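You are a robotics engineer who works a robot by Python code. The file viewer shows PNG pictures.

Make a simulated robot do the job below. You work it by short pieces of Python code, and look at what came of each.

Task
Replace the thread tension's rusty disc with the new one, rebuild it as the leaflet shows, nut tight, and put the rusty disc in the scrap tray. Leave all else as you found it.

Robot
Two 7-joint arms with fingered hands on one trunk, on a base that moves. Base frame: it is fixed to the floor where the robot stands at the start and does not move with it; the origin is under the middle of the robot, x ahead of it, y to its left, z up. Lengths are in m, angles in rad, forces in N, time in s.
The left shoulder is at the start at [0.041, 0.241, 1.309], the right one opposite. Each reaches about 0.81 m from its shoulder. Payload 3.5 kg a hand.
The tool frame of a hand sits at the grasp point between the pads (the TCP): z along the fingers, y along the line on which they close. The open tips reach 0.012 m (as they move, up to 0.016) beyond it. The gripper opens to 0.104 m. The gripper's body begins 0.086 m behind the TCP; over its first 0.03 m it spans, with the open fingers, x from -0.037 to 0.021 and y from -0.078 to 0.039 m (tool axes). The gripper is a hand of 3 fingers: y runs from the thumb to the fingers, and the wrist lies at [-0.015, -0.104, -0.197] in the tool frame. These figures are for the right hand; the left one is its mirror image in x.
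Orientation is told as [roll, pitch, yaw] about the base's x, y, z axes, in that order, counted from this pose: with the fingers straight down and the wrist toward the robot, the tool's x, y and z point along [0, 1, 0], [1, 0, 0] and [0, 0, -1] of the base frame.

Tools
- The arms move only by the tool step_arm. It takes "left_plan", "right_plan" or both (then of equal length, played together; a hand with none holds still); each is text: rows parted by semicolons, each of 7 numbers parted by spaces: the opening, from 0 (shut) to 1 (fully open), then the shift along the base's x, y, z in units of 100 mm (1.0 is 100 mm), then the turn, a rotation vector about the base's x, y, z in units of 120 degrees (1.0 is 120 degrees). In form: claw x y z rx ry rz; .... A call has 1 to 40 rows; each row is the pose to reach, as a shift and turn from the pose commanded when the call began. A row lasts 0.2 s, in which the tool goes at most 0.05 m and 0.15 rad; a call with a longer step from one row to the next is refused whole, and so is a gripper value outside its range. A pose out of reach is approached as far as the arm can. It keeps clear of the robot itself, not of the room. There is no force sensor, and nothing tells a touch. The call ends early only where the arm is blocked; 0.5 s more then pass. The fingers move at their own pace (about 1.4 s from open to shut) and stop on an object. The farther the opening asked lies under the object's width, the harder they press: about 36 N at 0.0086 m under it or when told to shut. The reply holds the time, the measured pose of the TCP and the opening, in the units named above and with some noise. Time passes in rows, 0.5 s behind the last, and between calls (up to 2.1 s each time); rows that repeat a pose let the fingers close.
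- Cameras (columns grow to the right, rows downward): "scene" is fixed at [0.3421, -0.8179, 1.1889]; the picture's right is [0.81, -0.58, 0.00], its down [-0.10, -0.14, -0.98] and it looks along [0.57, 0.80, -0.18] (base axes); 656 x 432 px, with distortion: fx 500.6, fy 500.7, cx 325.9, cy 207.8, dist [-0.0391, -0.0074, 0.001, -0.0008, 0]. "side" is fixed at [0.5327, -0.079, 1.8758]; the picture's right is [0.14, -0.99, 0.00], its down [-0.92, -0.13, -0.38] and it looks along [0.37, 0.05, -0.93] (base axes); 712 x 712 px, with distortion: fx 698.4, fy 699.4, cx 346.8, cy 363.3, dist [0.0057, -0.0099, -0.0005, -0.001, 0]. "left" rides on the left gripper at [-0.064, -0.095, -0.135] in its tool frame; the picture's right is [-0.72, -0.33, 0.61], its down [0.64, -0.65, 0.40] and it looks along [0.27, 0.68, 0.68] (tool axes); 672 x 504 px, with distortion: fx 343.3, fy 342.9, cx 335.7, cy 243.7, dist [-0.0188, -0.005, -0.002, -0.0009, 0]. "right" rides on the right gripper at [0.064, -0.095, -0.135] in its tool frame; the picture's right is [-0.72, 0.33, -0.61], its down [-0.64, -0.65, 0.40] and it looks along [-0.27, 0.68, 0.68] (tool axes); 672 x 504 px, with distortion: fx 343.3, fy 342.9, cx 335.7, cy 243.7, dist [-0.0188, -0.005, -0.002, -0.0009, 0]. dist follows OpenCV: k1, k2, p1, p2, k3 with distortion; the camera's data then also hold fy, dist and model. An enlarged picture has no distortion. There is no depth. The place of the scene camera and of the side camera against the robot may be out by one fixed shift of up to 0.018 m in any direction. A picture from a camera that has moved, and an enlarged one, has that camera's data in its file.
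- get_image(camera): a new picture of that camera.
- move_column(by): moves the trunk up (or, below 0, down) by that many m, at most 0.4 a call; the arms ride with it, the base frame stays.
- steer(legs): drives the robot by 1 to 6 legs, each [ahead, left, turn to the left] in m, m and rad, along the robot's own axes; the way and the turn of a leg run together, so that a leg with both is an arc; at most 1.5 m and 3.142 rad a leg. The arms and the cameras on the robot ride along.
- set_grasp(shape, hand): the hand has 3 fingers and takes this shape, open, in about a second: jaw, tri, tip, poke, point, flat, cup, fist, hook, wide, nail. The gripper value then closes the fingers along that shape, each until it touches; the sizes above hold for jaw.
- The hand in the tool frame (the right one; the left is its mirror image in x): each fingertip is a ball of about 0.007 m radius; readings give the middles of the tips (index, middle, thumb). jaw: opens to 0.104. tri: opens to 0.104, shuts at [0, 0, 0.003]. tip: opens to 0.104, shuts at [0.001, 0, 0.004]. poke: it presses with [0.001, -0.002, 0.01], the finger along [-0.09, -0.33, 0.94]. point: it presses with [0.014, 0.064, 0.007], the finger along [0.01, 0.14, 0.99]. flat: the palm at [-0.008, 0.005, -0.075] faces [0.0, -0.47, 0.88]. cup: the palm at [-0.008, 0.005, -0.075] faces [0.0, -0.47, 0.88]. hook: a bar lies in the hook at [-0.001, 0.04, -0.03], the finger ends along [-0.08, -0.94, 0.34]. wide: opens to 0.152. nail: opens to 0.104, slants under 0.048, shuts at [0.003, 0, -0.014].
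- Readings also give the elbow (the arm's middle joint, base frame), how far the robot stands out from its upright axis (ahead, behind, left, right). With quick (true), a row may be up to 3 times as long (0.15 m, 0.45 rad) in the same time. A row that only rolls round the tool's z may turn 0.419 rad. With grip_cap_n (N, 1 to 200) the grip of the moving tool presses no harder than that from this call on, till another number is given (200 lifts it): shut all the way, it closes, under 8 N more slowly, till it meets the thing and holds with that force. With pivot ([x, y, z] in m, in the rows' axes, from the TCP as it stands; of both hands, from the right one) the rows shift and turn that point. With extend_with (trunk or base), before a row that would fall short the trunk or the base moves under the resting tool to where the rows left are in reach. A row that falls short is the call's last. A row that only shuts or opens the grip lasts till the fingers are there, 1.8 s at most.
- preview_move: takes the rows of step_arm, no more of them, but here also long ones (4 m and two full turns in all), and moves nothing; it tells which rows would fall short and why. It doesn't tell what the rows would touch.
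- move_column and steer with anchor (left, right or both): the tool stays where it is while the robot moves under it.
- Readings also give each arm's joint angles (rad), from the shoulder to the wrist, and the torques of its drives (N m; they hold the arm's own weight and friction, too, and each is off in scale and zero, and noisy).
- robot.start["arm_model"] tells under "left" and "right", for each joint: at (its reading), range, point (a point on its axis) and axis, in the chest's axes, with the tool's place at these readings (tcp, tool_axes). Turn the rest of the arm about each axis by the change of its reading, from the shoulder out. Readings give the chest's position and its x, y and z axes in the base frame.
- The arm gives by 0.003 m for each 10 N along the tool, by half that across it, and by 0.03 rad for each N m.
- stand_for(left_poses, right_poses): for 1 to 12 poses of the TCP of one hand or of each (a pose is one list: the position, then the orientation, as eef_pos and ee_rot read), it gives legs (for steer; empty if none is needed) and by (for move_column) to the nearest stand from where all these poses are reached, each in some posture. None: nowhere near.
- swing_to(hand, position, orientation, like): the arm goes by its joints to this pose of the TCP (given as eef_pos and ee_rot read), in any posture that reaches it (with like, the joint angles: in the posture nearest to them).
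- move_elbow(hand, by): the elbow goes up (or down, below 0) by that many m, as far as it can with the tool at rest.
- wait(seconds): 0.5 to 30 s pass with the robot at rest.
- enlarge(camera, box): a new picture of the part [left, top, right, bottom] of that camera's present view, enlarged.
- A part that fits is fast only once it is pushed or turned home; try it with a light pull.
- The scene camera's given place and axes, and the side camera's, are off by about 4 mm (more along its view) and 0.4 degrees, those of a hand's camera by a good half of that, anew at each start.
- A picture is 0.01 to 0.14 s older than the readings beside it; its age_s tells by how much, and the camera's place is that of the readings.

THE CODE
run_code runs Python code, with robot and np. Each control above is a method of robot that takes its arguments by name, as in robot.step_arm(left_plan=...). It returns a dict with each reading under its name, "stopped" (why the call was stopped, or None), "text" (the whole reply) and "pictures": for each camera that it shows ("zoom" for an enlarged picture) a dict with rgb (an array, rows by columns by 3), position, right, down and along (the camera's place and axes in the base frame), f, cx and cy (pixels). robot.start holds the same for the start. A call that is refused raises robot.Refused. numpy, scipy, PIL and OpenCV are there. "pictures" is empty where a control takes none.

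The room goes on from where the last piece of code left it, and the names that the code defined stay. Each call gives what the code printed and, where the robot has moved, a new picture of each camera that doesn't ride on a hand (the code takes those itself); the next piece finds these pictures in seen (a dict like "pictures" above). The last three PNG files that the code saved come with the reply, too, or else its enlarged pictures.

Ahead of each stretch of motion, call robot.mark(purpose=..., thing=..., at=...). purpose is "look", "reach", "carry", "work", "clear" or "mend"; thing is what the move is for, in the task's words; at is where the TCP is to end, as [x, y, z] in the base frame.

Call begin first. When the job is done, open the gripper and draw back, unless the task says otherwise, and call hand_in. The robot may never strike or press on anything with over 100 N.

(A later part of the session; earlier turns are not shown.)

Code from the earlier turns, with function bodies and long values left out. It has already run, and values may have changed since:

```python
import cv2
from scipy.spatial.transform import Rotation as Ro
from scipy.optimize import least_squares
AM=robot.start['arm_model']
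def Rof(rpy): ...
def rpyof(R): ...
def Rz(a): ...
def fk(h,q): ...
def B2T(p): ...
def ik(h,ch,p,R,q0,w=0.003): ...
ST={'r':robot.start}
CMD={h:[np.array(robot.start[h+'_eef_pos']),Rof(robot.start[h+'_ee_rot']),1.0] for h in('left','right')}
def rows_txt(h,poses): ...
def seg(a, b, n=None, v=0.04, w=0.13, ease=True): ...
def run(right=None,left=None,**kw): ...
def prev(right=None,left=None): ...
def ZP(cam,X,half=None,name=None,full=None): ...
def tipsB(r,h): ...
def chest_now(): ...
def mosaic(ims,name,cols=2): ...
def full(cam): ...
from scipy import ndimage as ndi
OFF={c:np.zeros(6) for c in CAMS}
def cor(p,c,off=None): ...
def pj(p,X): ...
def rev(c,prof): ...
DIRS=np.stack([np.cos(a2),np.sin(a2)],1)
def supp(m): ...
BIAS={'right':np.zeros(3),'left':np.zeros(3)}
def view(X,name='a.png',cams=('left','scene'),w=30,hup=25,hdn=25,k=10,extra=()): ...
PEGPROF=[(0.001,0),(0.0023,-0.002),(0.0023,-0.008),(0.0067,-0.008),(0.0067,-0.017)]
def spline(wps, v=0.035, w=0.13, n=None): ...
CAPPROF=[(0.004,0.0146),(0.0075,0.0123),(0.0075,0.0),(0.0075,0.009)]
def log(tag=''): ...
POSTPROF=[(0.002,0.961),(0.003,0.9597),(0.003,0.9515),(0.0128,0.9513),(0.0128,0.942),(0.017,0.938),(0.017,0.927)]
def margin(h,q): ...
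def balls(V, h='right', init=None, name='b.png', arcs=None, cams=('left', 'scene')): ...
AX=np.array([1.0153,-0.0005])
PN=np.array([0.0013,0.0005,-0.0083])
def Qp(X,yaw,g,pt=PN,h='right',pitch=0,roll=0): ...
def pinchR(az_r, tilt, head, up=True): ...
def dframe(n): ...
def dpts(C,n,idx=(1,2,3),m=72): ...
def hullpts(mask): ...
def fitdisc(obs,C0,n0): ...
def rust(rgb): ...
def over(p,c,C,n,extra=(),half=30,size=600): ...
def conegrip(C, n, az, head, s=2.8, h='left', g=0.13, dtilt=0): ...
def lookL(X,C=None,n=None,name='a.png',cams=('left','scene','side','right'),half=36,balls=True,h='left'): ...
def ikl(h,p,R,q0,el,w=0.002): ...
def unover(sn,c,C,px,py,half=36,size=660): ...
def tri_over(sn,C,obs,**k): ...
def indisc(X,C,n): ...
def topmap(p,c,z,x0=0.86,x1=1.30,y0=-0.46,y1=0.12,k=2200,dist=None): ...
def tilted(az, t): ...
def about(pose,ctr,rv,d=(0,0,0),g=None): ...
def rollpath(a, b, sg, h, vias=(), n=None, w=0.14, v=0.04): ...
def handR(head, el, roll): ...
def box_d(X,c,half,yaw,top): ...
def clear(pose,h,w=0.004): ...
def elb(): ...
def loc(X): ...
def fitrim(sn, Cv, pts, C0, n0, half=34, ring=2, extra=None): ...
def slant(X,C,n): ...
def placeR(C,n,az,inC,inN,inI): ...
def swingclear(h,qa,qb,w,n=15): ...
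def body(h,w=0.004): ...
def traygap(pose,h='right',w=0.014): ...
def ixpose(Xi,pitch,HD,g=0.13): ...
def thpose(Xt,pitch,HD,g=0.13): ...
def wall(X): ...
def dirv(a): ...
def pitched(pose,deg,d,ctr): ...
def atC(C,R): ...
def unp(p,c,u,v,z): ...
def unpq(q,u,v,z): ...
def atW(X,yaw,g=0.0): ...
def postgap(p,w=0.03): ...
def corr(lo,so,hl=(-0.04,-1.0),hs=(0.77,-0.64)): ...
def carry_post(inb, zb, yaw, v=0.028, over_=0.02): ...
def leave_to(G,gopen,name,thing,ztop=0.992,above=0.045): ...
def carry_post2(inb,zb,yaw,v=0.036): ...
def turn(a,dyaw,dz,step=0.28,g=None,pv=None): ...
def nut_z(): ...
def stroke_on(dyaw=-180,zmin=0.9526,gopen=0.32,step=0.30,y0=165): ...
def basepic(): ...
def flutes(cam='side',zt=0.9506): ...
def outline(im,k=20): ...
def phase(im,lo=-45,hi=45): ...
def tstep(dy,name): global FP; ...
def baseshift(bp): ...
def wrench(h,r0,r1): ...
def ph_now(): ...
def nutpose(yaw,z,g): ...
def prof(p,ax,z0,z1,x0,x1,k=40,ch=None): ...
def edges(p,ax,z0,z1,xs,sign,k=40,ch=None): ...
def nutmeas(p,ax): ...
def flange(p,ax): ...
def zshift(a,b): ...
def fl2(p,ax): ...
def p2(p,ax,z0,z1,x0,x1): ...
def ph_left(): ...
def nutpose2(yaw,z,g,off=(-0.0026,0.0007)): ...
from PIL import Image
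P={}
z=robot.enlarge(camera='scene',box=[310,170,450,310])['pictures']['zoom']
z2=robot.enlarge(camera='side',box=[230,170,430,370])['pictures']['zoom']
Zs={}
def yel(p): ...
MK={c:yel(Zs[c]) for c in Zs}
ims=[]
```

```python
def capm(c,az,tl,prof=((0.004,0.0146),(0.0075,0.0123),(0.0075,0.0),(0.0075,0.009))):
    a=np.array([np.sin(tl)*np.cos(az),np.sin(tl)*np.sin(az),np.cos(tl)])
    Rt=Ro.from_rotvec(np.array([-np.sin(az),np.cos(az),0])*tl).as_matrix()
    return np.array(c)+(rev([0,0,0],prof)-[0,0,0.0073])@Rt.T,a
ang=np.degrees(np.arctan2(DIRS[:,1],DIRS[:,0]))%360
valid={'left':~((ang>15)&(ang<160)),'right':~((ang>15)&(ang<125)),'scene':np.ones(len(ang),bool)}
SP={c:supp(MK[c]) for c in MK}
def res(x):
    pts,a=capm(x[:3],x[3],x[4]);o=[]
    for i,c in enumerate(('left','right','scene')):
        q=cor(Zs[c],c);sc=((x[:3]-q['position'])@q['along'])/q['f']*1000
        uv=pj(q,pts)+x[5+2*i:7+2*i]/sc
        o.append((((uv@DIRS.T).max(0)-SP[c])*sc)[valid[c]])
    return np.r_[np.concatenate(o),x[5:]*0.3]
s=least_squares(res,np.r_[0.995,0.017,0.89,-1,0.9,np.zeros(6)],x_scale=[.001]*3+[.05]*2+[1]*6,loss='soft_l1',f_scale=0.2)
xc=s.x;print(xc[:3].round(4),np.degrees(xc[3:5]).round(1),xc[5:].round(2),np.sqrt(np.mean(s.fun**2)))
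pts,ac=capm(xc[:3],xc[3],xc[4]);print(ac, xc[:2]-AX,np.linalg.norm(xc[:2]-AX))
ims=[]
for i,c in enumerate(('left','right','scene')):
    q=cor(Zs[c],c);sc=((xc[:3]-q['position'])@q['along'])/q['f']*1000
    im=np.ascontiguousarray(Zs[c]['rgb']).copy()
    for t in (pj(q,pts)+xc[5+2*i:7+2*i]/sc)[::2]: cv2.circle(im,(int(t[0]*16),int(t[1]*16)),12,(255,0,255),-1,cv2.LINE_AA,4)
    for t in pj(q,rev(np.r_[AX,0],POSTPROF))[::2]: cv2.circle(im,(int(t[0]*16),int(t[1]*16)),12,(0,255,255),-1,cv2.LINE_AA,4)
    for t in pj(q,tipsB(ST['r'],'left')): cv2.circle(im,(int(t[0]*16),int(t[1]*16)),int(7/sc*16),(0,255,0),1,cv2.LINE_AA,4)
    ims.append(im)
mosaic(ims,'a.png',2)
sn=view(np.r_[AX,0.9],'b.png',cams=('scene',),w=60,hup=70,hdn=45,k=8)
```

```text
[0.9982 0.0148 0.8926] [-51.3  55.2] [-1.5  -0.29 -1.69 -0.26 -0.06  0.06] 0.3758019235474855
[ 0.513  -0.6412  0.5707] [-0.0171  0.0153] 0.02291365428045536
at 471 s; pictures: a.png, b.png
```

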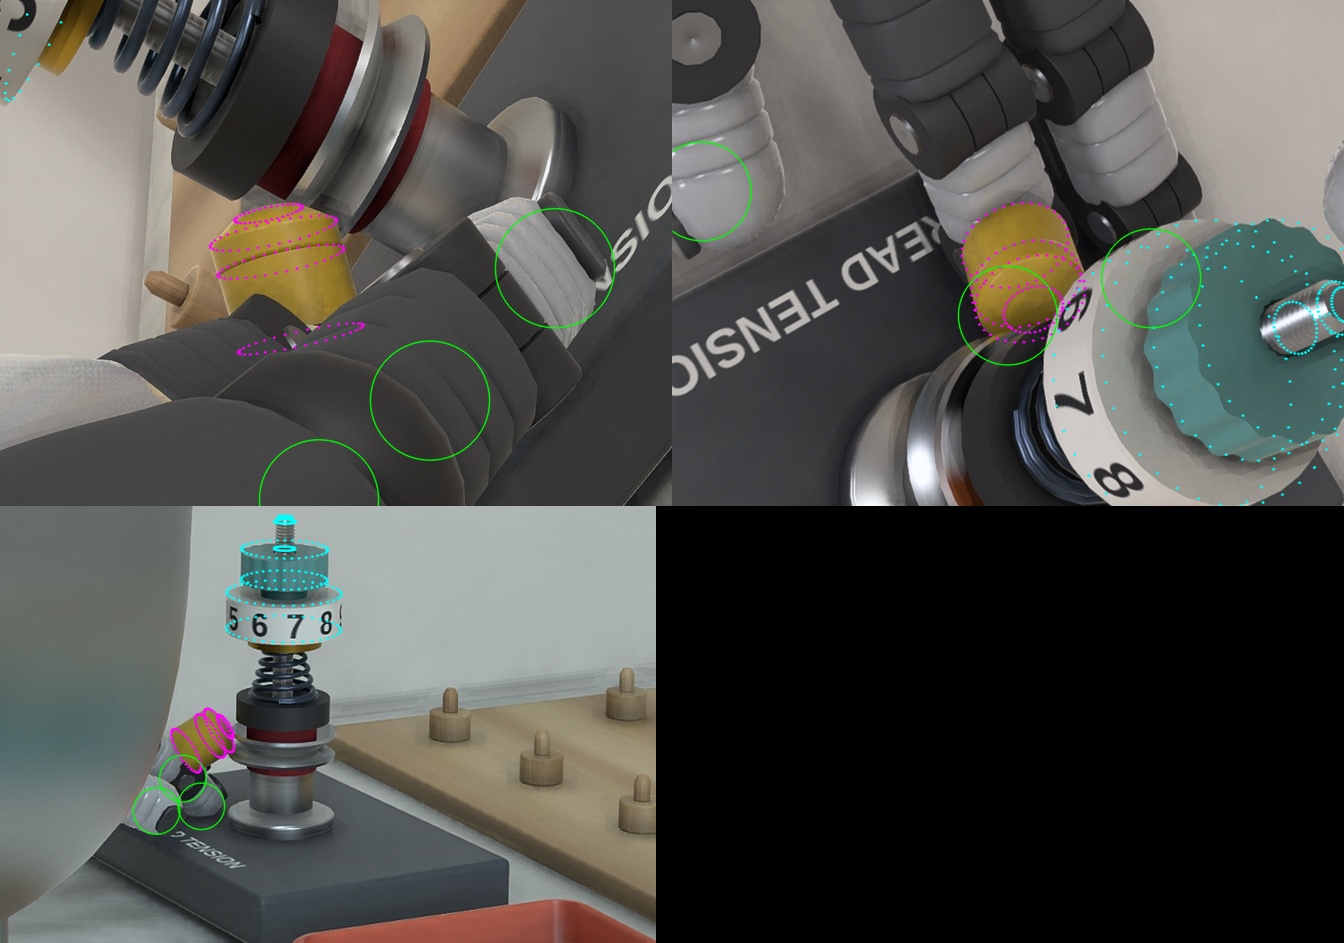

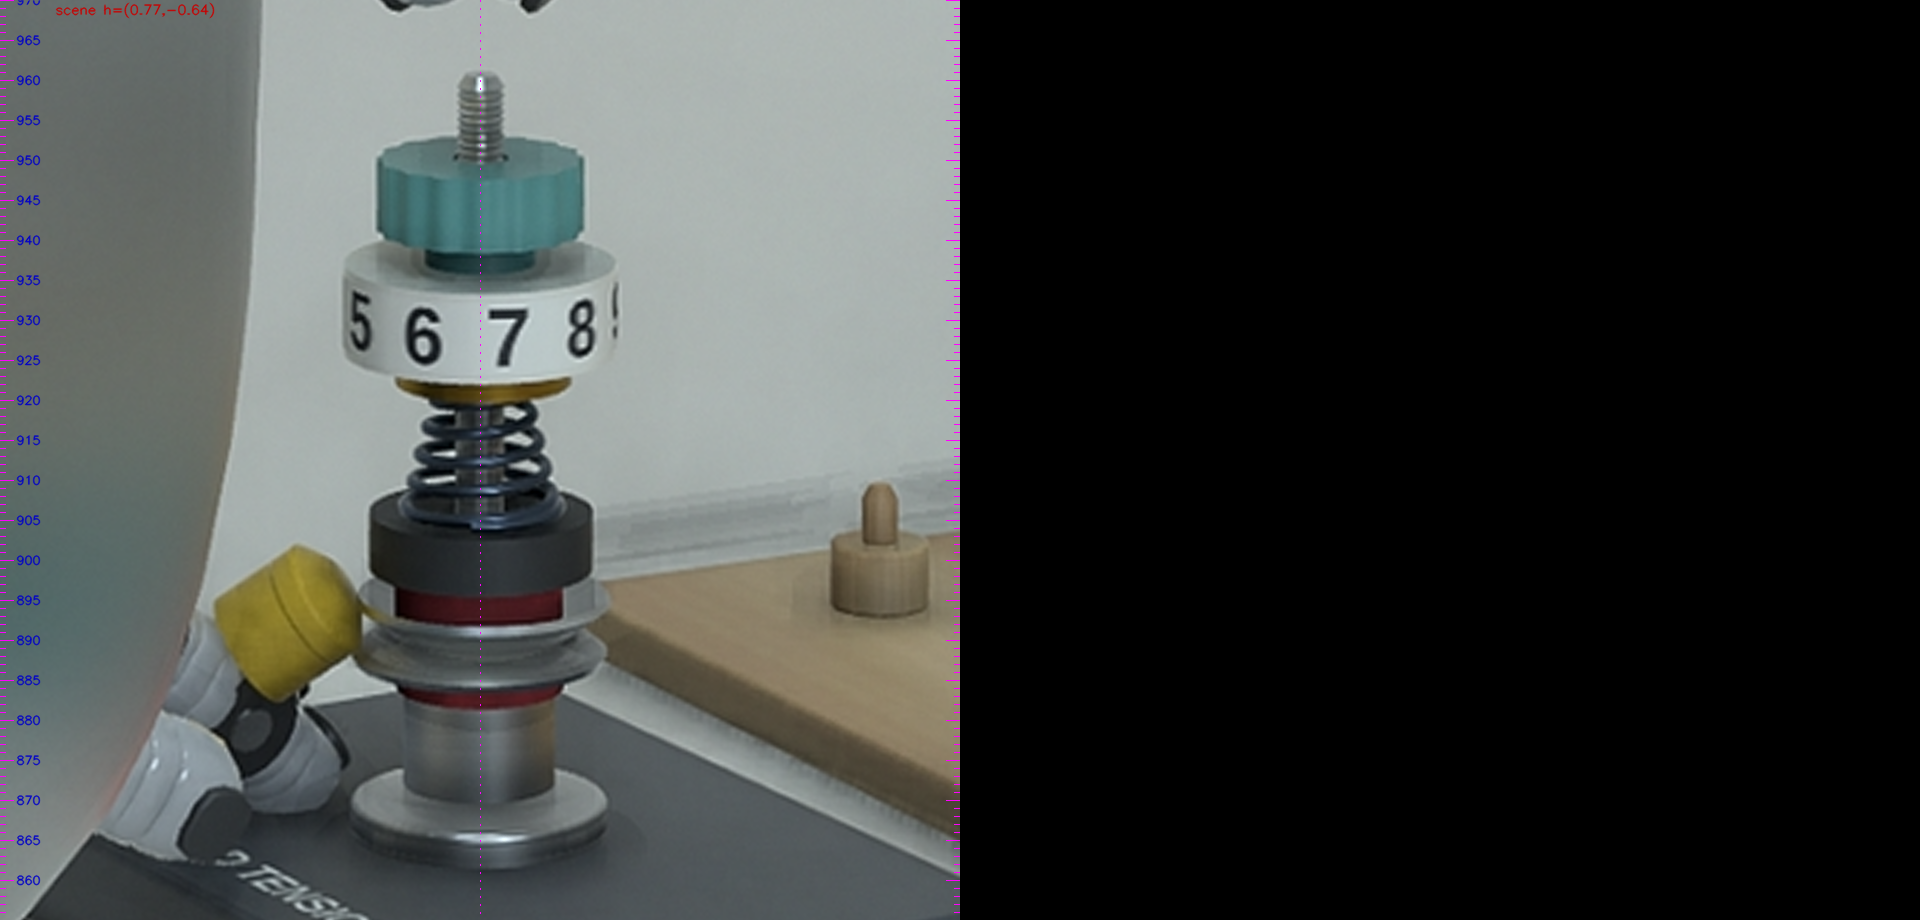

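```python
print(np.round(AM['right']['range'],2).tolist())
ch=chest_now();q_now=np.array(ST['r']['right_joint angles']);qL=np.array(ST['r']['left_joint angles'])
def jp(h,q): return np.array([ch[1]@x+ch[0] for x in fk(h,q)[2]])
print(jp('right',q_now).round(3));print(jp('left',qL).round(3))
CC=xc[:3].copy();yh=np.array([-np.sin(xc[3]),np.cos(xc[3]),0]);xh=np.array([-np.cos(xc[3]),-np.sin(xc[3]),0]);print(xh,yh)
def capgrip(side,phi,beta,obl=0):
    # side=+1: y along yh (wrist near); -1: wrist far. phi: lean away from the post; beta: turn about the cap's axis
    y=side*yh;z=-(np.sin(np.radians(phi))*xh+np.cos(np.radians(phi))*np.array([0,0,1.]))
    R=np.c_[np.cross(y,z),y,z]
    return Ro.from_rotvec(ac*np.radians(beta)).as_matrix()@Rz(np.radians(obl))@R
rg=np.array(AM['right']['range']);rng=np.random.default_rng(0)
starts=[q_now]+[rg[:,0]+(rg[:,1]-rg[:,0])*rng.random(7) for _ in range(7)]
for beta in(-45,-30,-15,0,15,30,45):
  for phi in(0,20):
    R=capgrip(-1,phi,beta);p=CC-R@np.array([0.001,0,0.004])
    best=min((ik('right',ch,p,R,q0,w=0.0005) for q0 in starts),key=lambda t:t[1])
    print(beta,phi,'wrist',(p+R@[-0.015,-0.104,-0.197]).round(3),'err %.4f'%best[1],best[0].round(2))
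```

```text
[[-1.15, 2.97], [-0.4, 2.57], [-2.57, 2.57], [0.03, 2.51], [-2.86, 2.86], [-2.01, 2.01], [-3.0, 3.0]]
[[ 0.679 -0.309  1.306]
 [ 0.7   -0.373  1.306]
 [ 0.789 -0.382  1.293]
 [ 0.999 -0.376  1.254]
 [ 1.034 -0.294  1.225]
 [ 1.049 -0.113  1.172]
 [ 1.042 -0.078  1.131]]
[[0.57  0.02  1.306]
 [0.549 0.084 1.306]
 [0.534 0.099 1.218]
 [0.526 0.125 1.007]
 [0.613 0.093 0.994]
 [0.785 0.021 1.026]
 [0.823 0.03  0.987]]
[-0.6247  0.7808  0.    ] [0.7808 0.6247 0.    ]
-45 0 wrist [1.186 0.095 0.991] err 0.1141 [ 1.25 -0.3  -1.89  0.2  -0.83  1.85  0.72]
-45 20 wrist [1.16  0.155 0.968] err 0.1424 [ 1.23 -0.35 -1.66  0.25 -1.26  1.96  0.85]
-30 0 wrist [1.153 0.104 1.032] err 0.0899 [ 1.24 -0.35 -1.68  0.2  -1.21  1.84  0.57]
-30 20 wrist [1.122 0.163 1.011] err 0.1146 [ 1.22 -0.35 -1.57  0.36 -1.51  1.92  0.76]
-15 0 wrist [1.114 0.104 1.067] err 0.0627 [ 1.24 -0.35 -1.58  0.29 -1.46  1.8   0.47]
-15 20 wrist [1.076 0.16  1.048] err 0.0852 [ 1.21 -0.35 -1.57  0.46 -1.67  1.87  0.71]
0 0 wrist [1.069 0.092 1.094] err 0.0338 [ 1.23 -0.35 -1.57  0.38 -1.6   1.75  0.4 ]
0 20 wrist [1.027 0.145 1.076] err 0.0551 [ 1.2  -0.35 -1.57  0.56 -1.82  1.82  0.69]
15 0 wrist [1.024 0.071 1.111] err 0.0039 [ 1.23 -0.35 -1.59  0.47 -1.72  1.69  0.36]
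15 20 wrist [0.977 0.12  1.093] err 0.0251 [ 1.16 -0.35 -1.57  0.66 -2.    1.78  0.7 ]
30 0 wrist [0.98  0.042 1.117] err 0.0000 [ 1.66 -0.35 -2.49  1.02 -0.89  1.07  0.44]
30 20 wrist [0.93  0.086 1.097] err 0.0000 [ 1.3  -0.35 -1.95  0.83  1.37 -1.57 -2.31]
45 0 wrist [0.941 0.006 1.112] err 0.0000 [ 1.56 -0.11 -2.18  1.35  1.53 -1.08 -2.4 ]
45 20 wrist [0.888 0.045 1.089] err 0.0000 [ 1.54 -0.34 -2.3   1.23  1.47 -1.22 -2.03]
at 471 s; pictures: none, as the robot has not moved
```

```python
Zr2=robot.enlarge(camera='right',box=[100,160,320,360])['pictures']['zoom']
Zl2=robot.enlarge(camera='left',box=[130,90,350,330])['pictures']['zoom']
def ry(p,c,uv):
    q=cor(p,c);d=q['along']+q['right']*(uv[0]-q['cx'])/q['f']+q['down']*(uv[1]-q['cy'])/q['f'];return q['position'],d/np.linalg.norm(d)
def tri2(*obs):
    A=np.zeros((3,3));b=np.zeros(3);rs=[ry(*o) for o in obs]
    for o,d in rs: M=np.eye(3)-np.outer(d,d);A+=M;b+=M@o
    X=np.linalg.solve(A,b);return X,[round(float(np.linalg.norm(np.cross(X-o,d)))*1000,1) for o,d in rs]
print('index PIP pin',tri2((Zs['right'],'right',np.array([347,200])/1.5),(Zs['left'],'left',np.array([440,505])/1.5)))
for z in(0.876,0.88,0.884):
    o,d=ry(Zs['scene'],'scene',np.array([283,413])/1.5);print('DIP pin ray',(o+d*(z-o[2])/d[2]).round(4))
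o,d=ry(Zs['scene'],'scene',np.array([283,413])/1.5);print('DIP pin at y=.012',(o+d*(0.012-o[1])/d[1]).round(4))
Image.fromarray(Zr2['rgb']).resize((Zr2['rgb'].shape[1]*2,Zr2['rgb'].shape[0]*2),Image.BICUBIC).save('a.png')
Image.fromarray(Zl2['rgb']).resize((Zl2['rgb'].shape[1]*2,Zl2['rgb'].shape[0]*2),Image.BICUBIC).save('b.png')
print(Zr2['rgb'].shape,Zl2['rgb'].shape)
```

```text
index PIP pin (array([0.9707, 0.0112, 0.8975]), [1.4, 1.4])
DIP pin ray [1.001  0.0263 0.876 ]
DIP pin ray [0.9923 0.0152 0.88  ]
DIP pin ray [0.9836 0.0042 0.884 ]
DIP pin at y=.012 [0.9898 0.012  0.8812]
(506, 672, 3) (506, 672, 3)
at 471 s; pictures: a.png, b.png
```

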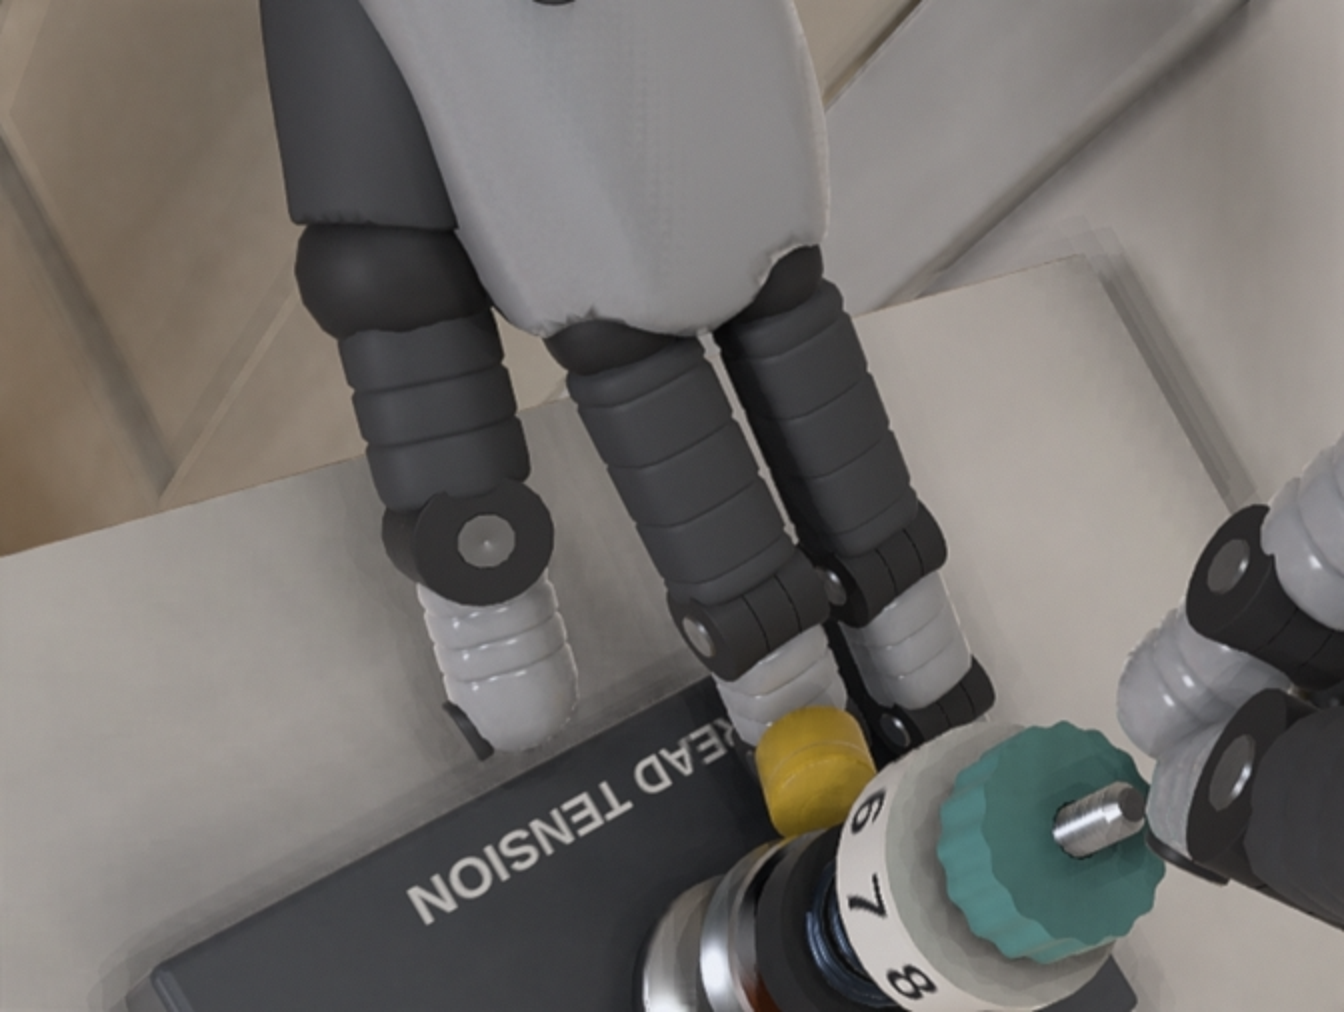

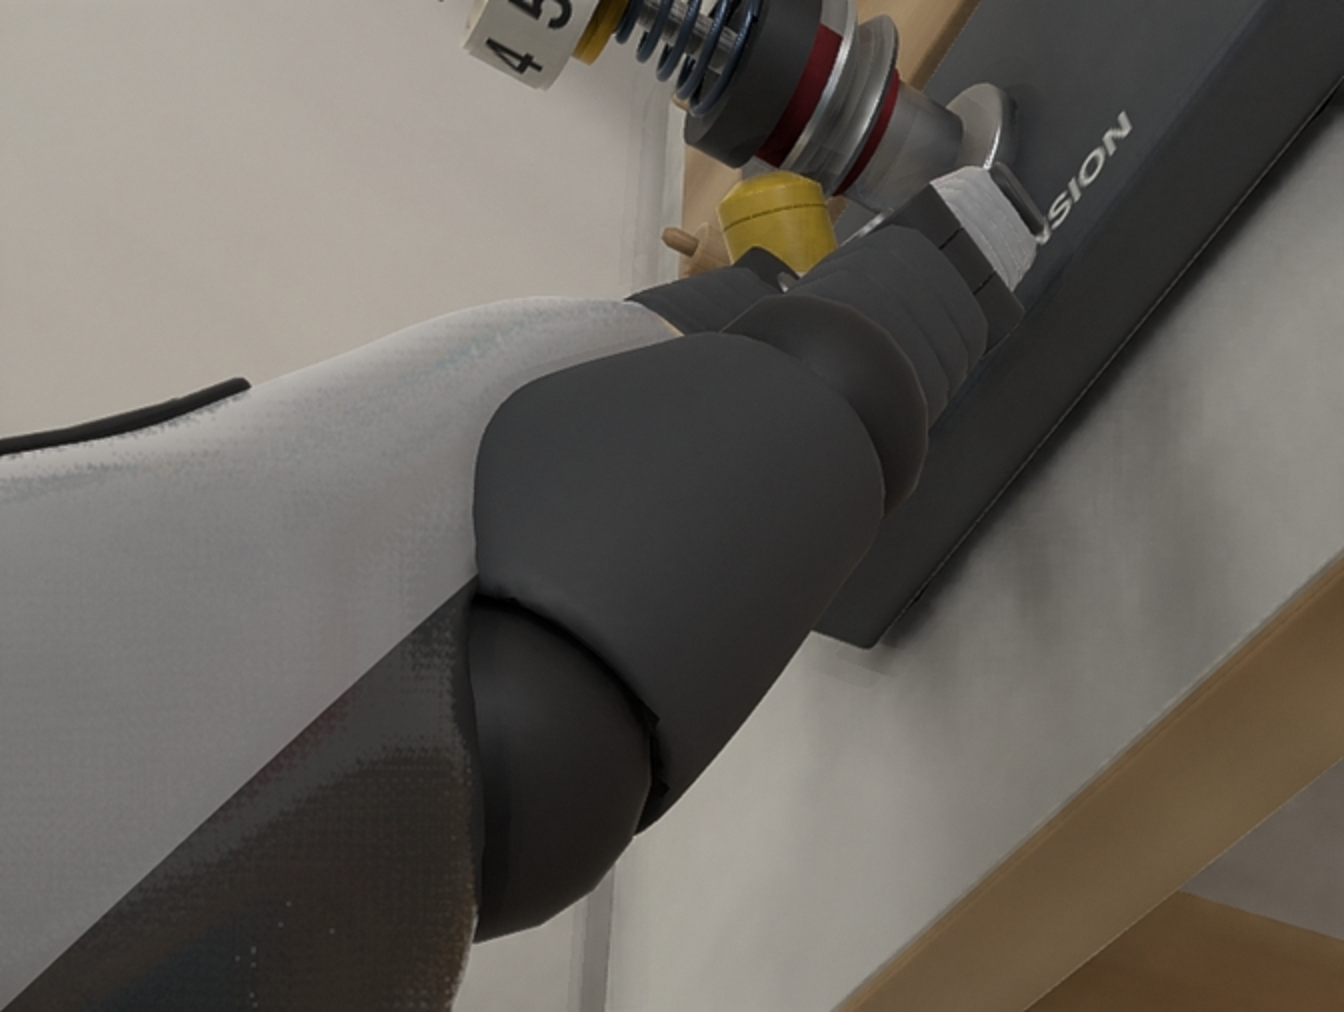

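```python
def chain(pts,n=5):
    out=[]
    for (a,ra),(b,rb) in zip(pts[:-1],pts[1:]):
        for t in np.linspace(0,1,n): out.append(np.r_[np.array(a)+(np.array(b)-a)*t,ra+(rb-ra)*t])
    return np.array(out)
LH=np.concatenate([
 chain([((1.0023,0.022,0.870),.0073),((0.991,0.021,0.882),.0075),((0.971,0.0195,0.899),.0088),((0.937,0.017,0.924),.0095),((0.86,0.025,0.965),.018)]),
 chain([((1.0134,0.0453,0.871),.0073),((1.001,0.042,0.884),.0075),((0.979,0.039,0.902),.0088),((0.94,0.037,0.929),.0095),((0.86,0.04,0.968),.018)]),
 chain([((0.961,-0.009,0.882),.0085),((0.943,-0.011,0.896),.0095),((0.915,-0.010,0.917),.012),((0.885,-0.003,0.94),.015)]),
 chain([((0.84,0.031,0.976),.028),((0.785,0.021,1.026),.04)],3)])
def drawballs(p,c,Bs,col=(0,255,0),im=None):
    q=cor(p,c);im=np.ascontiguousarray(p['rgb']).copy() if im is None else im
    for b in Bs:
        d=(b[:3]-q['position'])@q['along']
        if d<0.02: continue
        t=pj(q,b[:3])[0]
        if np.abs(t).max()<5000: cv2.circle(im,(int(t[0]*16),int(t[1]*16)),int(b[3]*q['f']/d*16),col,1,cv2.LINE_AA,4)
    return im
mosaic([drawballs(Zr2,'right',LH),drawballs(Zl2,'left',LH[:60]),drawballs(Zs['scene'],'scene',LH[:60])],'a.png',2)
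STK=[(0.863,0.868,0.016),(0.868,0.885,0.0095),(0.886,0.8955,0.0156),(0.8955,0.906,0.014),(0.906,0.922,0.009),(0.922,0.925,0.011),(0.925,0.937,0.017),(0.937,0.9505,0.0129),(0.95,0.961,0.003)]
def dstack(X):
    r_=np.linalg.norm(X[:,:2]-AX,axis=1)
    return np.min([np.where((r_<R_)&(X[:,2]>a)&(X[:,2]<b),r_-R_,np.hypot(np.maximum(r_-R_,0),np.maximum(np.maximum(a-X[:,2],X[:,2]-b),0))) for a,b,R_ in STK],0)
def clr(p,R,w):
    B,rad=body('right',w);Xs=p+B@R.T
    a=dstack(Xs)-rad;b=(np.linalg.norm(Xs[:,None]-LH[None,:,:3],axis=2)-LH[:,3]).min(1)-rad
    return a,b
rowsT=[]
for side in(-1,1):
 for beta in range(-30,50,10):
  for phi in range(-20,50,10):
   for obl in(-10,0,10):
    R=capgrip(side,phi,beta,obl);p=CC-R@np.array([0.0,0,0.004])
    a1,b1=clr(p,R,0.014);a2,b2=clr(p,R,0.021);a=np.minimum(a1,a2);b=np.minimum(b1,b2)
    rowsT.append((min(a.min(),b.min()),side,beta,phi,obl,a.min(),a.argmin(),b.min(),b.argmin()))
for t in sorted(rowsT,reverse=True)[:25]: print('%.1f side %d beta %d phi %d obl %d | stack %.1f (%d) left %.1f (%d)'%(t[0]*1e3,*t[1:5],t[5]*1e3,t[6],t[7]*1e3,t[8]))
```

```text
2.1 side -1 beta 10 phi -10 obl 10 | stack 2.5 (0) left 2.1 (6)
1.9 side -1 beta 0 phi 0 obl 10 | stack 2.4 (6) left 1.9 (6)
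1.9 side -1 beta 10 phi 0 obl 10 | stack 2.5 (0) left 1.9 (6)
1.8 side -1 beta 0 phi 10 obl 10 | stack 2.5 (6) left 1.8 (6)
1.7 side -1 beta 10 phi 10 obl 10 | stack 2.5 (0) left 1.7 (6)
1.7 side -1 beta 20 phi 10 obl 0 | stack 2.7 (6) left 1.7 (0)
1.7 side -1 beta 20 phi 0 obl 0 | stack 2.5 (6) left 1.7 (0)
1.6 side -1 beta 0 phi 20 obl 10 | stack 2.7 (6) left 1.6 (6)
1.6 side -1 beta 10 phi 20 obl 10 | stack 2.5 (0) left 1.6 (6)
1.6 side -1 beta 30 phi 10 obl 0 | stack 1.6 (0) left 2.2 (0)
1.6 side -1 beta 30 phi 0 obl 0 | stack 1.6 (0) left 2.2 (0)
1.4 side -1 beta -10 phi 20 obl 10 | stack 1.4 (6) left 1.6 (0)
1.3 side -1 beta -10 phi 10 obl 10 | stack 1.3 (6) left 1.6 (0)
1.2 side -1 beta 10 phi 0 obl 0 | stack 1.3 (6) left 1.2 (0)
1.2 side -1 beta 10 phi 10 obl 0 | stack 1.5 (6) left 1.2 (0)
1.2 side -1 beta 10 phi -10 obl 0 | stack 1.2 (6) left 1.2 (0)
1.1 side -1 beta -10 phi 0 obl 10 | stack 1.1 (6) left 1.6 (0)
1.0 side -1 beta 20 phi 10 obl 10 | stack 1.0 (0) left 1.3 (6)
1.0 side -1 beta 20 phi 0 obl 10 | stack 1.0 (0) left 1.4 (6)
1.0 side -1 beta 20 phi -10 obl 10 | stack 1.0 (0) left 1.6 (6)
1.0 side -1 beta 0 phi -10 obl 10 | stack 1.0 (5) left 2.1 (6)
0.9 side -1 beta 40 phi 10 obl -10 | stack 2.1 (0) left 0.9 (0)
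0.4 side -1 beta 20 phi 20 obl 10 | stack 1.0 (0) left 0.4 (5)
0.3 side 1 beta 30 phi 20 obl 0 | stack 0.3 (6) left 0.4 (8)
0.2 side -1 beta 30 phi 10 obl -10 | stack 1.9 (6) left 0.2 (0)
at 471 s; pictures: a.png
```

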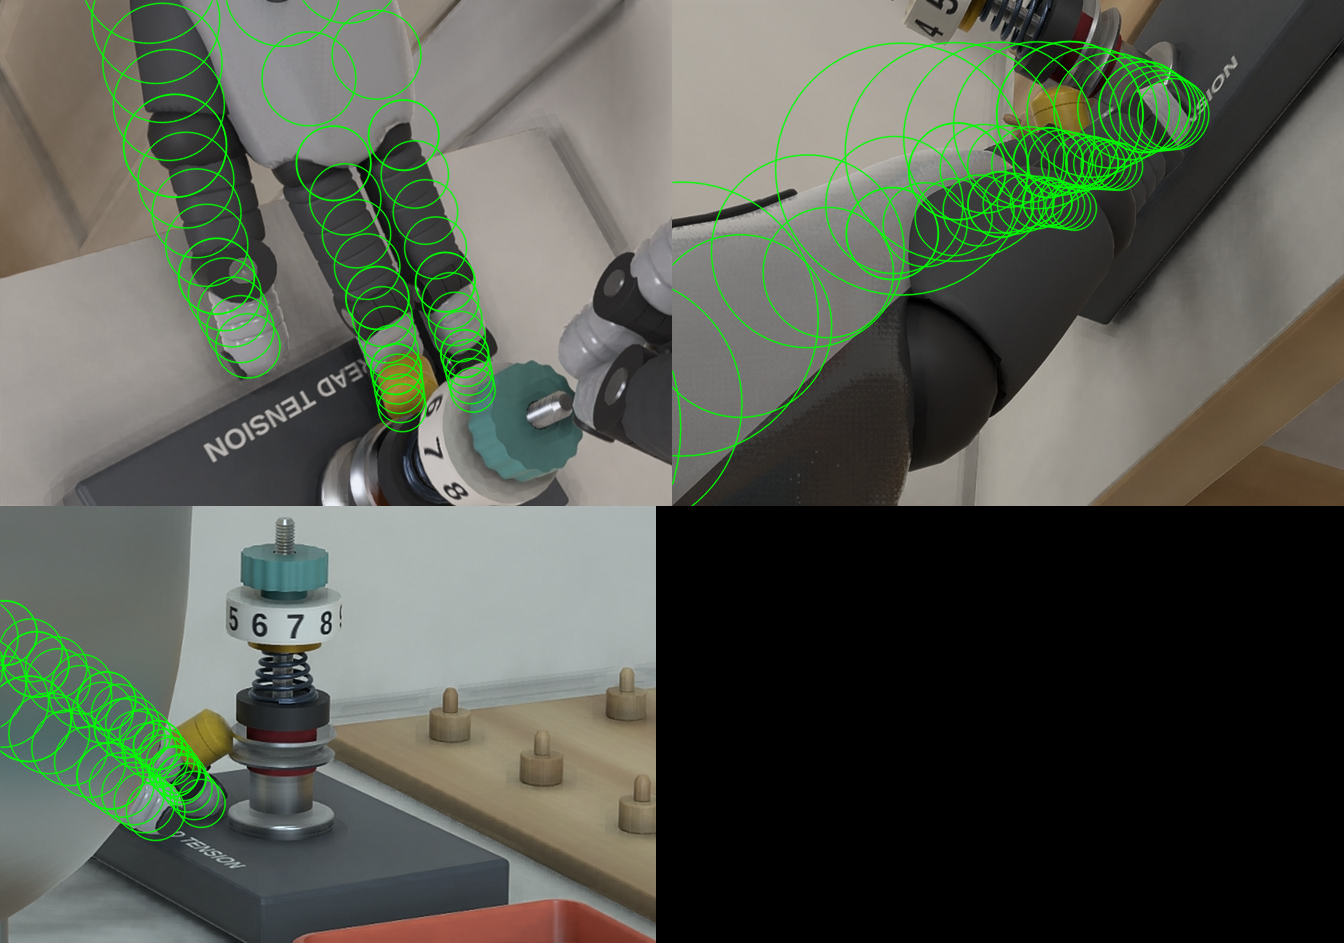

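```python
LH=np.concatenate([
 chain([((1.0023,0.022,0.871),.0073),((0.991,0.0215,0.882),.0075),((0.971,0.0195,0.899),.0088),((0.937,0.016,0.922),.0095),((0.86,0.022,0.965),.018)]),
 chain([((1.0134,0.0453,0.872),.0073),((1.001,0.044,0.885),.0078),((0.979,0.040,0.902),.0088),((0.94,0.036,0.928),.0095),((0.86,0.04,0.968),.018)]),
 chain([((0.961,-0.009,0.882),.0085),((0.941,-0.005,0.891),.0095),((0.912,0.000,0.906),.012),((0.875,0.008,0.935),.015)]),
 chain([((0.84,0.031,0.976),.028),((0.785,0.021,1.026),.04)],3)])
for side,beta,phi,obl in[(-1,20,0,0),(-1,25,0,0),(-1,30,0,0),(-1,30,10,0),(-1,35,5,-5),(-1,30,-10,0),(-1,40,10,-10),(1,30,20,0)]:
    R=capgrip(side,phi,beta,obl);p=CC-R@np.array([0.0,0,0.004])
    q,e,_=ik('right',ch,p,R,np.array([1.56,-0.11,-2.18,1.35,1.53,-1.08,-2.4]) if side<0 else q_now,w=0.0005)
    a,b=clr(p,R,0.021);a1,b1=clr(p,R,0.014)
    print(side,beta,phi,obl,'rpy',np.degrees(rpyof(R)).round(0),'err %.4f'%e,q.round(2),'cam',(p+R@[0.064,-0.095,-0.135]).round(3),'a_tool',(R.T@ac).round(2))
    print('   stack',(np.minimum(a,a1)*1e3).round(0)[:14],'left',(np.minimum(b,b1)*1e3).round(0))
    rows=spline([CMD['right'],[np.array([1.0,0.01,0.99]),Ro.from_rotvec(0.5*Ro.from_matrix(R@CMD['right'][1].T).as_rotvec()).as_matrix()@CMD['right'][1],0.3],[p-R[:,2]*0.09,R,0.3],[p,R,0.2]])
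    t=robot.preview_move(right_plan=rows_txt('right',rows));print('   ',len(rows),t['text'][:700])
```

```text
-1 20 0 0 rpy [   2.   16. -130.] err 0.0000 [ 1.37 -0.3  -2.01  0.67  1.83 -1.5  -2.72] cam [1.077 0.016 1.054] a_tool [ 0.82 -0.   -0.57]
   stack [ 3. 12. 21. 23. 24. 11.  3.  7.  7.  4.  4.  7. 48. 31.] left [  2.   8.  21.  32.  12.  12.   5.  11.  19.  30.  41.  56.  28.  53.  57.  77.  96. 111. 150. 142.]
    20 every row is in reach
right fingertips at the last pose, as now bent (base frame): [[1.005, 0.007, 0.893], [0.991, 0.018, 0.893], [1.0, 0.016, 0.896]]
-1 25 0 0 rpy [   3.   20. -126.] err 0.0000 [ 1.42 -0.24 -2.04  0.86  1.8  -1.4  -2.65] cam [1.068 0.013 1.059] a_tool [ 0.82 -0.   -0.57]
   stack [ 2. 11. 23. 25. 25. 12.  3.  8.  7.  3.  3.  7. 50. 33.] left [  2.   7.  20.  32.  14.  12.   5.  11.  18.  30.  40.  54.  27.  53.  54.  76.  91. 107. 149. 135.]
    21 every row is in reach
right fingertips at the last pose, as now bent (base frame): [[1.006, 0.008, 0.893], [0.991, 0.018, 0.893], [1.0, 0.016, 0.896]]
-1 30 0 0 rpy [   4.   24. -123.] err 0.0000 [ 1.47 -0.19 -2.08  1.02  1.76 -1.31 -2.59] cam [1.059 0.009 1.062] a_tool [ 0.82 -0.   -0.57]
   stack [ 2. 11. 24. 27. 26. 13.  4.  8.  6.  3.  2.  7. 53. 36.] left [  3.   7.  18.  33.  16.  11.   4.  11.  18.  29.  39.  53.  27.  53.  51.  73.  86. 105. 147. 126.]
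    21 every row is in reach
right fingertips at the last pose, as now bent (base frame): [[1.006, 0.008, 0.893], [0.99, 0.017, 0.892], [0.999, 0.016, 0.896]]
-1 30 10 0 rpy [  14.   24. -123.] err 0.0000 [ 1.46 -0.29 -2.14  0.96  1.71 -1.36 -2.42] cam [1.036 0.02  1.069] a_tool [ 0.91 -0.   -0.42]
   stack [ 2. 12. 27. 33. 31. 19.  4. 10.  9.  8. 10. 17. 60. 42.] left [  3.   5.  14.  24.  10.   5.   4.   9.  15.  25.  33.  44.  12.  42.  36.  62.  71.  91. 137. 104.]
    21 every row is in reach
right fingertips at the last pose, as now bent (base frame): [[1.005, 0.008, 0.895], [0.991, 0.018, 0.891], [0.999, 0.016, 0.896]]
-1 35 5 -5 rpy [   8.   28. -125.] err 0.0000 [ 1.5  -0.19 -2.12  1.12  1.69 -1.23 -2.4 ] cam [1.042 0.    1.067] a_tool [ 0.86 -0.07 -0.5 ]
   stack [ 2. 12. 28. 33. 31. 17.  4.  8.  5.  3.  3. 12. 58. 43.] left [  2.   4.  13.  28.  11.   7.   6.  11.  18.  28.  37.  49.  18.  47.  43.  66.  77.  97. 143. 110.]
    21 every row is in reach
right fingertips at the last pose, as now bent (base frame): [[1.005, 0.008, 0.894], [0.991, 0.018, 0.892], [0.999, 0.016, 0.896]]
-1 30 -10 0 rpy [  -6.   24. -123.] err 0.0000 [ 1.44 -0.11 -2.    1.01  1.81 -1.29 -2.78] cam [ 1.082 -0.001  1.051] a_tool [ 0.71 -0.   -0.7 ]
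   stack [ 2.  9. 21. 22. 22.  8.  4.  7.  4. -2. -5. -1. 45. 32.] left [  3.   9.  21.  41.  20.  17.   5.  12.  20.  33.  45.  61.  42.  64.  65.  84.  99. 116. 153. 145.]
    21 every row is in reach
right fingertips at the last pose, as now bent (base frame): [[1.006, 0.009, 0.891], [0.99, 0.017, 0.894], [1.0, 0.016, 0.896]]
-1 40 10 -10 rpy [  11.   33. -128.] err 0.0000 [ 1.52 -0.19 -2.15  1.19  1.63 -1.18 -2.22] cam [ 1.027 -0.007  1.069] a_tool [ 0.9  -0.14 -0.42]
   stack [ 2. 13. 31. 37. 34. 20.  3.  7.  5.  3.  6. 16. 63. 47.] left [  1.   2.   8.  23.   6.   4.   7.  12.  18.  27.  35.  45.  11.  41.  35.  58.  69.  91. 138.  95.]
    21 every row is in reach
right fingertips at the last pose, as now bent (base frame): [[1.005, 0.007, 0.894], [0.991, 0.018, 0.891], [0.999, 0.016, 0.896]]
1 30 20 0 rpy [-24. -24.  57.] err 0.0000 [ 0.76  0.27 -1.6   1.71 -0.45 -1.19  1.1 ] cam [ 0.832 -0.03   0.946] a_tool [-0.97  0.   -0.26]
   stack [ 5. 13. 17. 26.  7.  5.  0. 10. 19. 32. 38. 49. 31. 48.] left [ 6. 10. 20. 26. 26. 19.  1.  4.  0.  6. 10.  8. 53. 27. 49. 17. 63. 32. 16. 45.]
    12 every row is in reach
right fingertips at the last pose, as now bent (base frame): [[0.992, 0.022, 0.89], [1.004, 0.011, 0.897], [0.996, 0.012, 0.893]]
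at 471 s; pictures: scene, side
```

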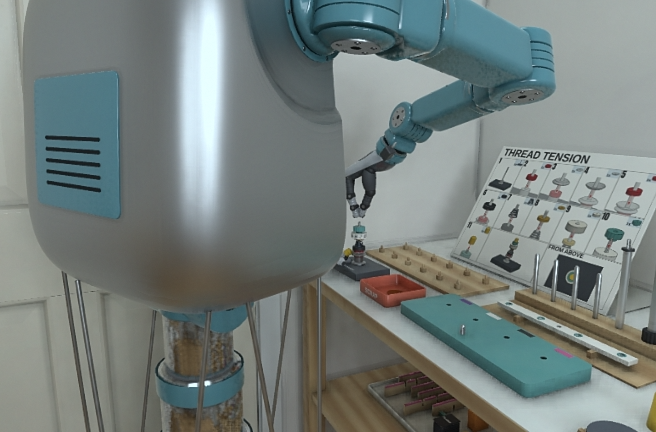

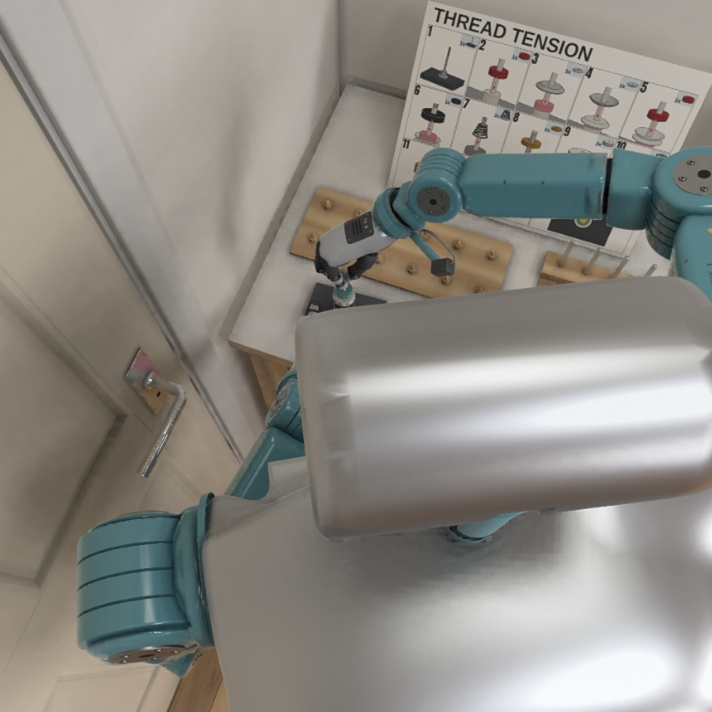

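```python
RG=capgrip(-1,5,27,0);pG=CC-RG@np.array([0.0,0,0.004])
print(np.degrees(rpyof(RG)),pG,RG.T@ac)
for psi in(0,10,20,30,40):
    d=-RG[:,2]*np.cos(np.radians(psi))-RG[:,0]*np.sin(np.radians(psi))
    print(psi,d.round(2))
    for w in(0.024,):
        o=[]
        for s_ in(0,.005,.01,.015,.02,.03,.04,.05,.06,.08):
            a,b=clr(pG+d*s_,RG,w);o.append('%.1f/%.1f'%(a.min()*1e3,b.min()*1e3))
        print('  ',w,o)
print(ST['r']['right_fingertips'],rpyof(CMD['right'][1]))
```

```text
[   8.1555   21.8885 -125.1229] [0.9969 0.0139 0.8963] [ 0.8678 -0.     -0.4969]
0 [-0.33 -0.22  0.92]
   0.024 ['4.3/4.5', '6.0/6.5', '6.8/7.6', '6.1/8.7', '3.8/10.1', '2.4/14.1', '2.7/18.3', '6.9/23.0', '9.9/28.1', '23.3/38.8']
10 [-0.46 -0.11  0.88]
   0.024 ['4.3/4.5', '6.6/5.8', '8.2/6.3', '8.3/6.5', '7.0/7.0', '7.3/9.4', '9.5/12.3', '13.6/15.4', '19.4/18.8', '31.8/27.5']
20 [-0.58  0.    0.82]
   0.024 ['4.3/4.5', '7.2/5.1', '9.5/4.9', '10.6/4.4', '10.4/4.0', '12.2/4.4', '16.0/5.5', '20.6/7.1', '27.1/9.2', '41.1/15.9']
30 [-0.67  0.12  0.73]
   0.024 ['4.3/4.5', '7.7/4.4', '10.8/3.6', '12.8/2.3', '13.8/1.1', '16.7/-0.3', '22.0/-1.2', '27.6/-1.6', '34.2/-1.2', '50.2/2.4']
40 [-0.75  0.23  0.62]
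   0.024 ['4.3/4.5', '8.1/3.5', '12.0/2.4', '14.9/0.5', '17.2/-1.3', '21.2/-4.4', '27.3/-7.2', '34.2/-9.4', '41.4/-10.5', '57.4/-8.5']
[[0.0084, 0.0018, 0.0034], [-0.0083, 0.0027, 0.0035], [0.0001, -0.0036, 0.0027]] [-0.0469 -0.0669  1.8342]
at 471 s; pictures: none, as the robot has not moved
```

```python
dG=-RG[:,2]*np.cos(np.radians(10))-RG[:,0]*np.sin(np.radians(10))
def slerpR(Ra,Rb,t): return Ro.from_rotvec(t*Ro.from_matrix(Rb@Ra.T).as_rotvec()).as_matrix()@Ra
Rn=CMD['right'][1]
wps=[[CMD['right'][0],Rn,1.0],[np.array([1.008,0.0,1.005]),slerpR(Rn,RG,0.3),0.45],[np.array([0.97,0.004,1.0]),slerpR(Rn,RG,0.75),0.26],[pG+dG*0.085,RG,0.26],[pG+dG*0.055,RG,0.26]]
rows=spline(wps,v=0.03,w=0.135)
q=q_now
for x in rows:
    a,b=clr(x[0],x[1],x[2]*0.104);q,e,_=ik('right',ch,x[0],x[1],q)
    print(x[0].round(3),round(x[2],2),'%.0f %.0f'%(a.min()*1e3,b.min()*1e3),'cam',(x[0]+x[1]@[0.064,-0.095,-0.135]).round(2),'%.4f'%e,q.round(2))
print(prev(right=rows))
```

```text
[ 1.014 -0.002  0.984] 0.96 44 62 cam [ 0.98 -0.12  1.11] 0.0000 [ 1.46  0.41 -1.77  1.53  1.79 -0.66 -0.65]
[ 1.013 -0.002  0.988] 0.86 42 60 cam [ 0.99 -0.12  1.11] 0.0000 [ 1.46  0.39 -1.73  1.49  1.85 -0.75 -0.8 ]
[ 1.012 -0.001  0.992] 0.76 42 60 cam [ 1.   -0.12  1.12] 0.0000 [ 1.46  0.35 -1.71  1.44  1.89 -0.84 -0.94]
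[ 1.01  -0.001  0.996] 0.66 40 60 cam [ 1.01 -0.12  1.13] 0.0000 [ 1.46  0.32 -1.69  1.39  1.93 -0.93 -1.08]
[ 1.008 -0.     0.999] 0.57 38 61 cam [ 1.02 -0.12  1.13] 0.0000 [ 1.47  0.28 -1.68  1.35  1.95 -1.02 -1.2 ]
[1.005 0.    1.001] 0.5 37 61 cam [ 1.02 -0.11  1.14] 0.0000 [ 1.48  0.24 -1.68  1.31  1.96 -1.1  -1.31]
[1.001 0.001 1.002] 0.45 36 61 cam [ 1.03 -0.11  1.14] 0.0000 [ 1.49  0.2  -1.68  1.28  1.96 -1.17 -1.41]
[0.997 0.001 1.003] 0.41 35 61 cam [ 1.04 -0.1   1.14] 0.0000 [ 1.5   0.16 -1.69  1.25  1.96 -1.23 -1.51]
[0.992 0.002 1.003] 0.37 35 60 cam [ 1.04 -0.09  1.15] 0.0000 [ 1.51  0.12 -1.7   1.24  1.95 -1.29 -1.6 ]
[0.987 0.002 1.002] 0.35 35 58 cam [ 1.04 -0.08  1.15] 0.0000 [ 1.52  0.09 -1.71  1.22  1.94 -1.34 -1.69]
[0.982 0.003 1.001] 0.32 35 55 cam [ 1.04 -0.07  1.15] 0.0000 [ 1.53  0.05 -1.73  1.22  1.92 -1.38 -1.77]
[0.978 0.003 0.999] 0.3 35 52 cam [ 1.04 -0.06  1.15] 0.0000 [ 1.54  0.02 -1.74  1.22  1.9  -1.42 -1.86]
[0.973 0.004 0.997] 0.28 36 49 cam [ 1.04 -0.05  1.15] 0.0000 [ 1.55 -0.02 -1.76  1.22  1.87 -1.45 -1.94]
[0.969 0.004 0.994] 0.27 36 46 cam [ 1.04 -0.03  1.15] 0.0000 [ 1.55 -0.05 -1.79  1.23  1.84 -1.48 -2.02]
[0.966 0.004 0.989] 0.26 37 42 cam [ 1.03 -0.02  1.15] 0.0000 [ 1.56 -0.07 -1.81  1.24  1.81 -1.5  -2.09]
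[0.963 0.004 0.982] 0.26 37 37 cam [ 1.03 -0.01  1.15] 0.0000 [ 1.56 -0.1  -1.84  1.26  1.77 -1.51 -2.17]
[0.961 0.005 0.973] 0.26 33 32 cam [1.02 0.   1.14] 0.0000 [ 1.56 -0.13 -1.88  1.27  1.73 -1.51 -2.25]
[0.966 0.007 0.955] 0.26 23 21 cam [1.02 0.01 1.12] 0.0000 [ 1.53 -0.15 -1.92  1.23  1.69 -1.5  -2.34]
[0.972 0.008 0.945] 0.26 17 17 cam [1.03 0.01 1.11] 0.0000 [ 1.51 -0.16 -1.93  1.18  1.68 -1.49 -2.37]
every row is in reach
right fingertips at the last pose, as now bent (base frame): [[0.98, 0.002, 0.942], [0.965, 0.012, 0.94], [0.974, 0.01, 0.944]]
at 471 s; pictures: scene, side
```

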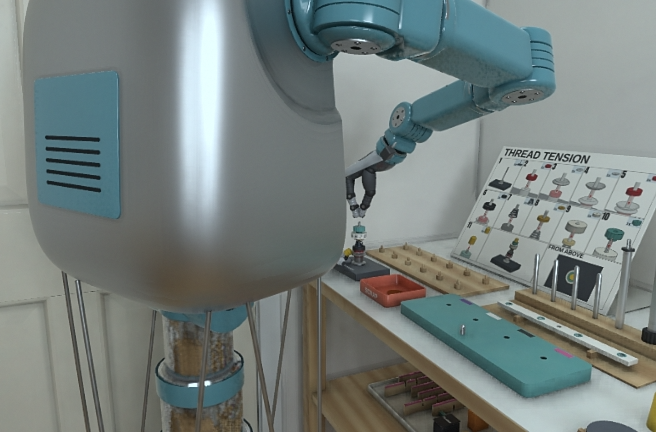

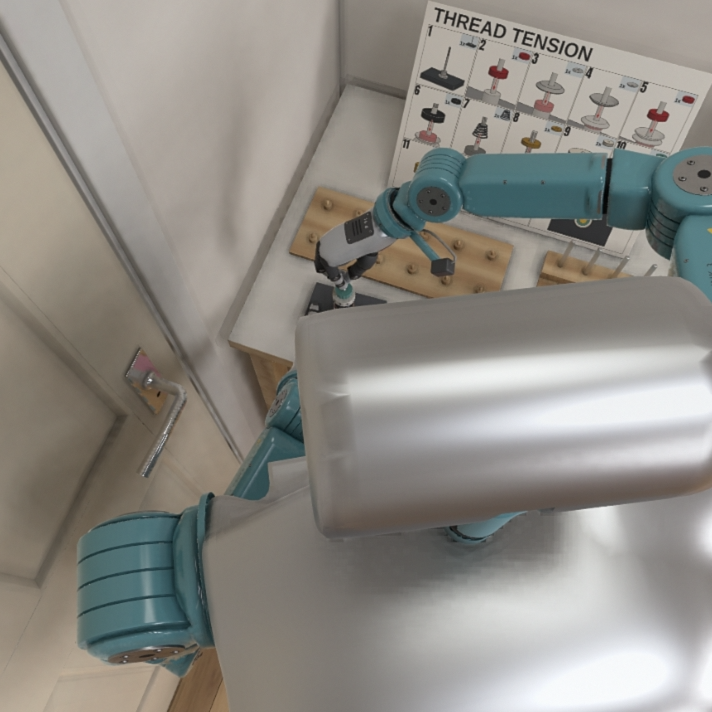

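```python
robot.mark(purpose='mend',thing='cap',at=(pG+dG*0.055).tolist())
r=robot.set_grasp(shape='tip',hand='right');ST['r']=r;CMD['right'][2]=1.0
print(r['stopped'],r['right_fingertips'],r['right_eef_pos'])
rows[-1:]=seg(rows[-2],rows[-1],n=1)
rows2=rows[:-2]+seg(rows[-3],rows[-1],n=3)
r=run(right=rows2,grip_cap_n=8);log('hover')
print(r['left_eef_pos'],r['chest position'],r['right_joint angles'])
def capviews(name='a.png',mm=45):
    V={}
    for c in('left','right','scene','side'):
        V[c]=ZP(c,(CC+np.array(ST['r']['right_eef_pos']))/2,full=full(c) if c in('left','right') else None,half={'left':100,'right':100,'scene':54,'side':59}[c])
    return V
V=capviews()
def myballs():
    r=ST['r'];B,rad=body('right',r['right_width']);R=Rof(r['right_ee_rot']);return np.c_[np.array(r['right_eef_pos'])+B@R.T,rad][:12]
def ovV(V,name='a.png',tips=True,model=True,cap=True):
    ims=[]
    for c in V:
        im=np.ascontiguousarray(V[c]['rgb']).copy()
        if model: drawballs(V[c],c,myballs(),(0,255,255),im)
        if tips: drawballs(V[c],c,np.c_[tipsB(ST['r'],'right'),[.0073]*3],(0,255,0),im)
        if cap:
            for t in pj(cor(V[c],c),capm(xc[:3],xc[3],xc[4])[0])[::3]: cv2.circle(im,(int(t[0]*16),int(t[1]*16)),10,(255,0,255),-1,cv2.LINE_AA,4)
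        ims.append(im)
    mosaic(ims,name,2)
ovV(V)
```

```text
None [[0.0032, 0.0555, 0.005], [-0.0091, -0.0047, -0.0461], [0.0002, -0.0535, 0.0031]] [1.0149, -0.0012, 0.9827]
hover t=476.5 pos [0.9716, 0.0065, 0.9426] yaw -125.2 meas-cmd [-0.1 -1.3 -2.2] rot [ 1.  1. -1.] w 27.0 tips [[1.4, 20.7, 4.0], [-9.3, -3.4, -47.3], [-0.3, -21.1, 2.4]] tq [13.26, -0.98, 4.21, 1.66, 0.12, -0.1, 0.03]
[0.9114, 0.0432, 0.8431] [0.6064, -0.1521, 1.3094] [1.328, -0.127, -1.676, 1.175, 1.403, -1.677, -2.372]
at 476 s; pictures: scene, side, a.png
```

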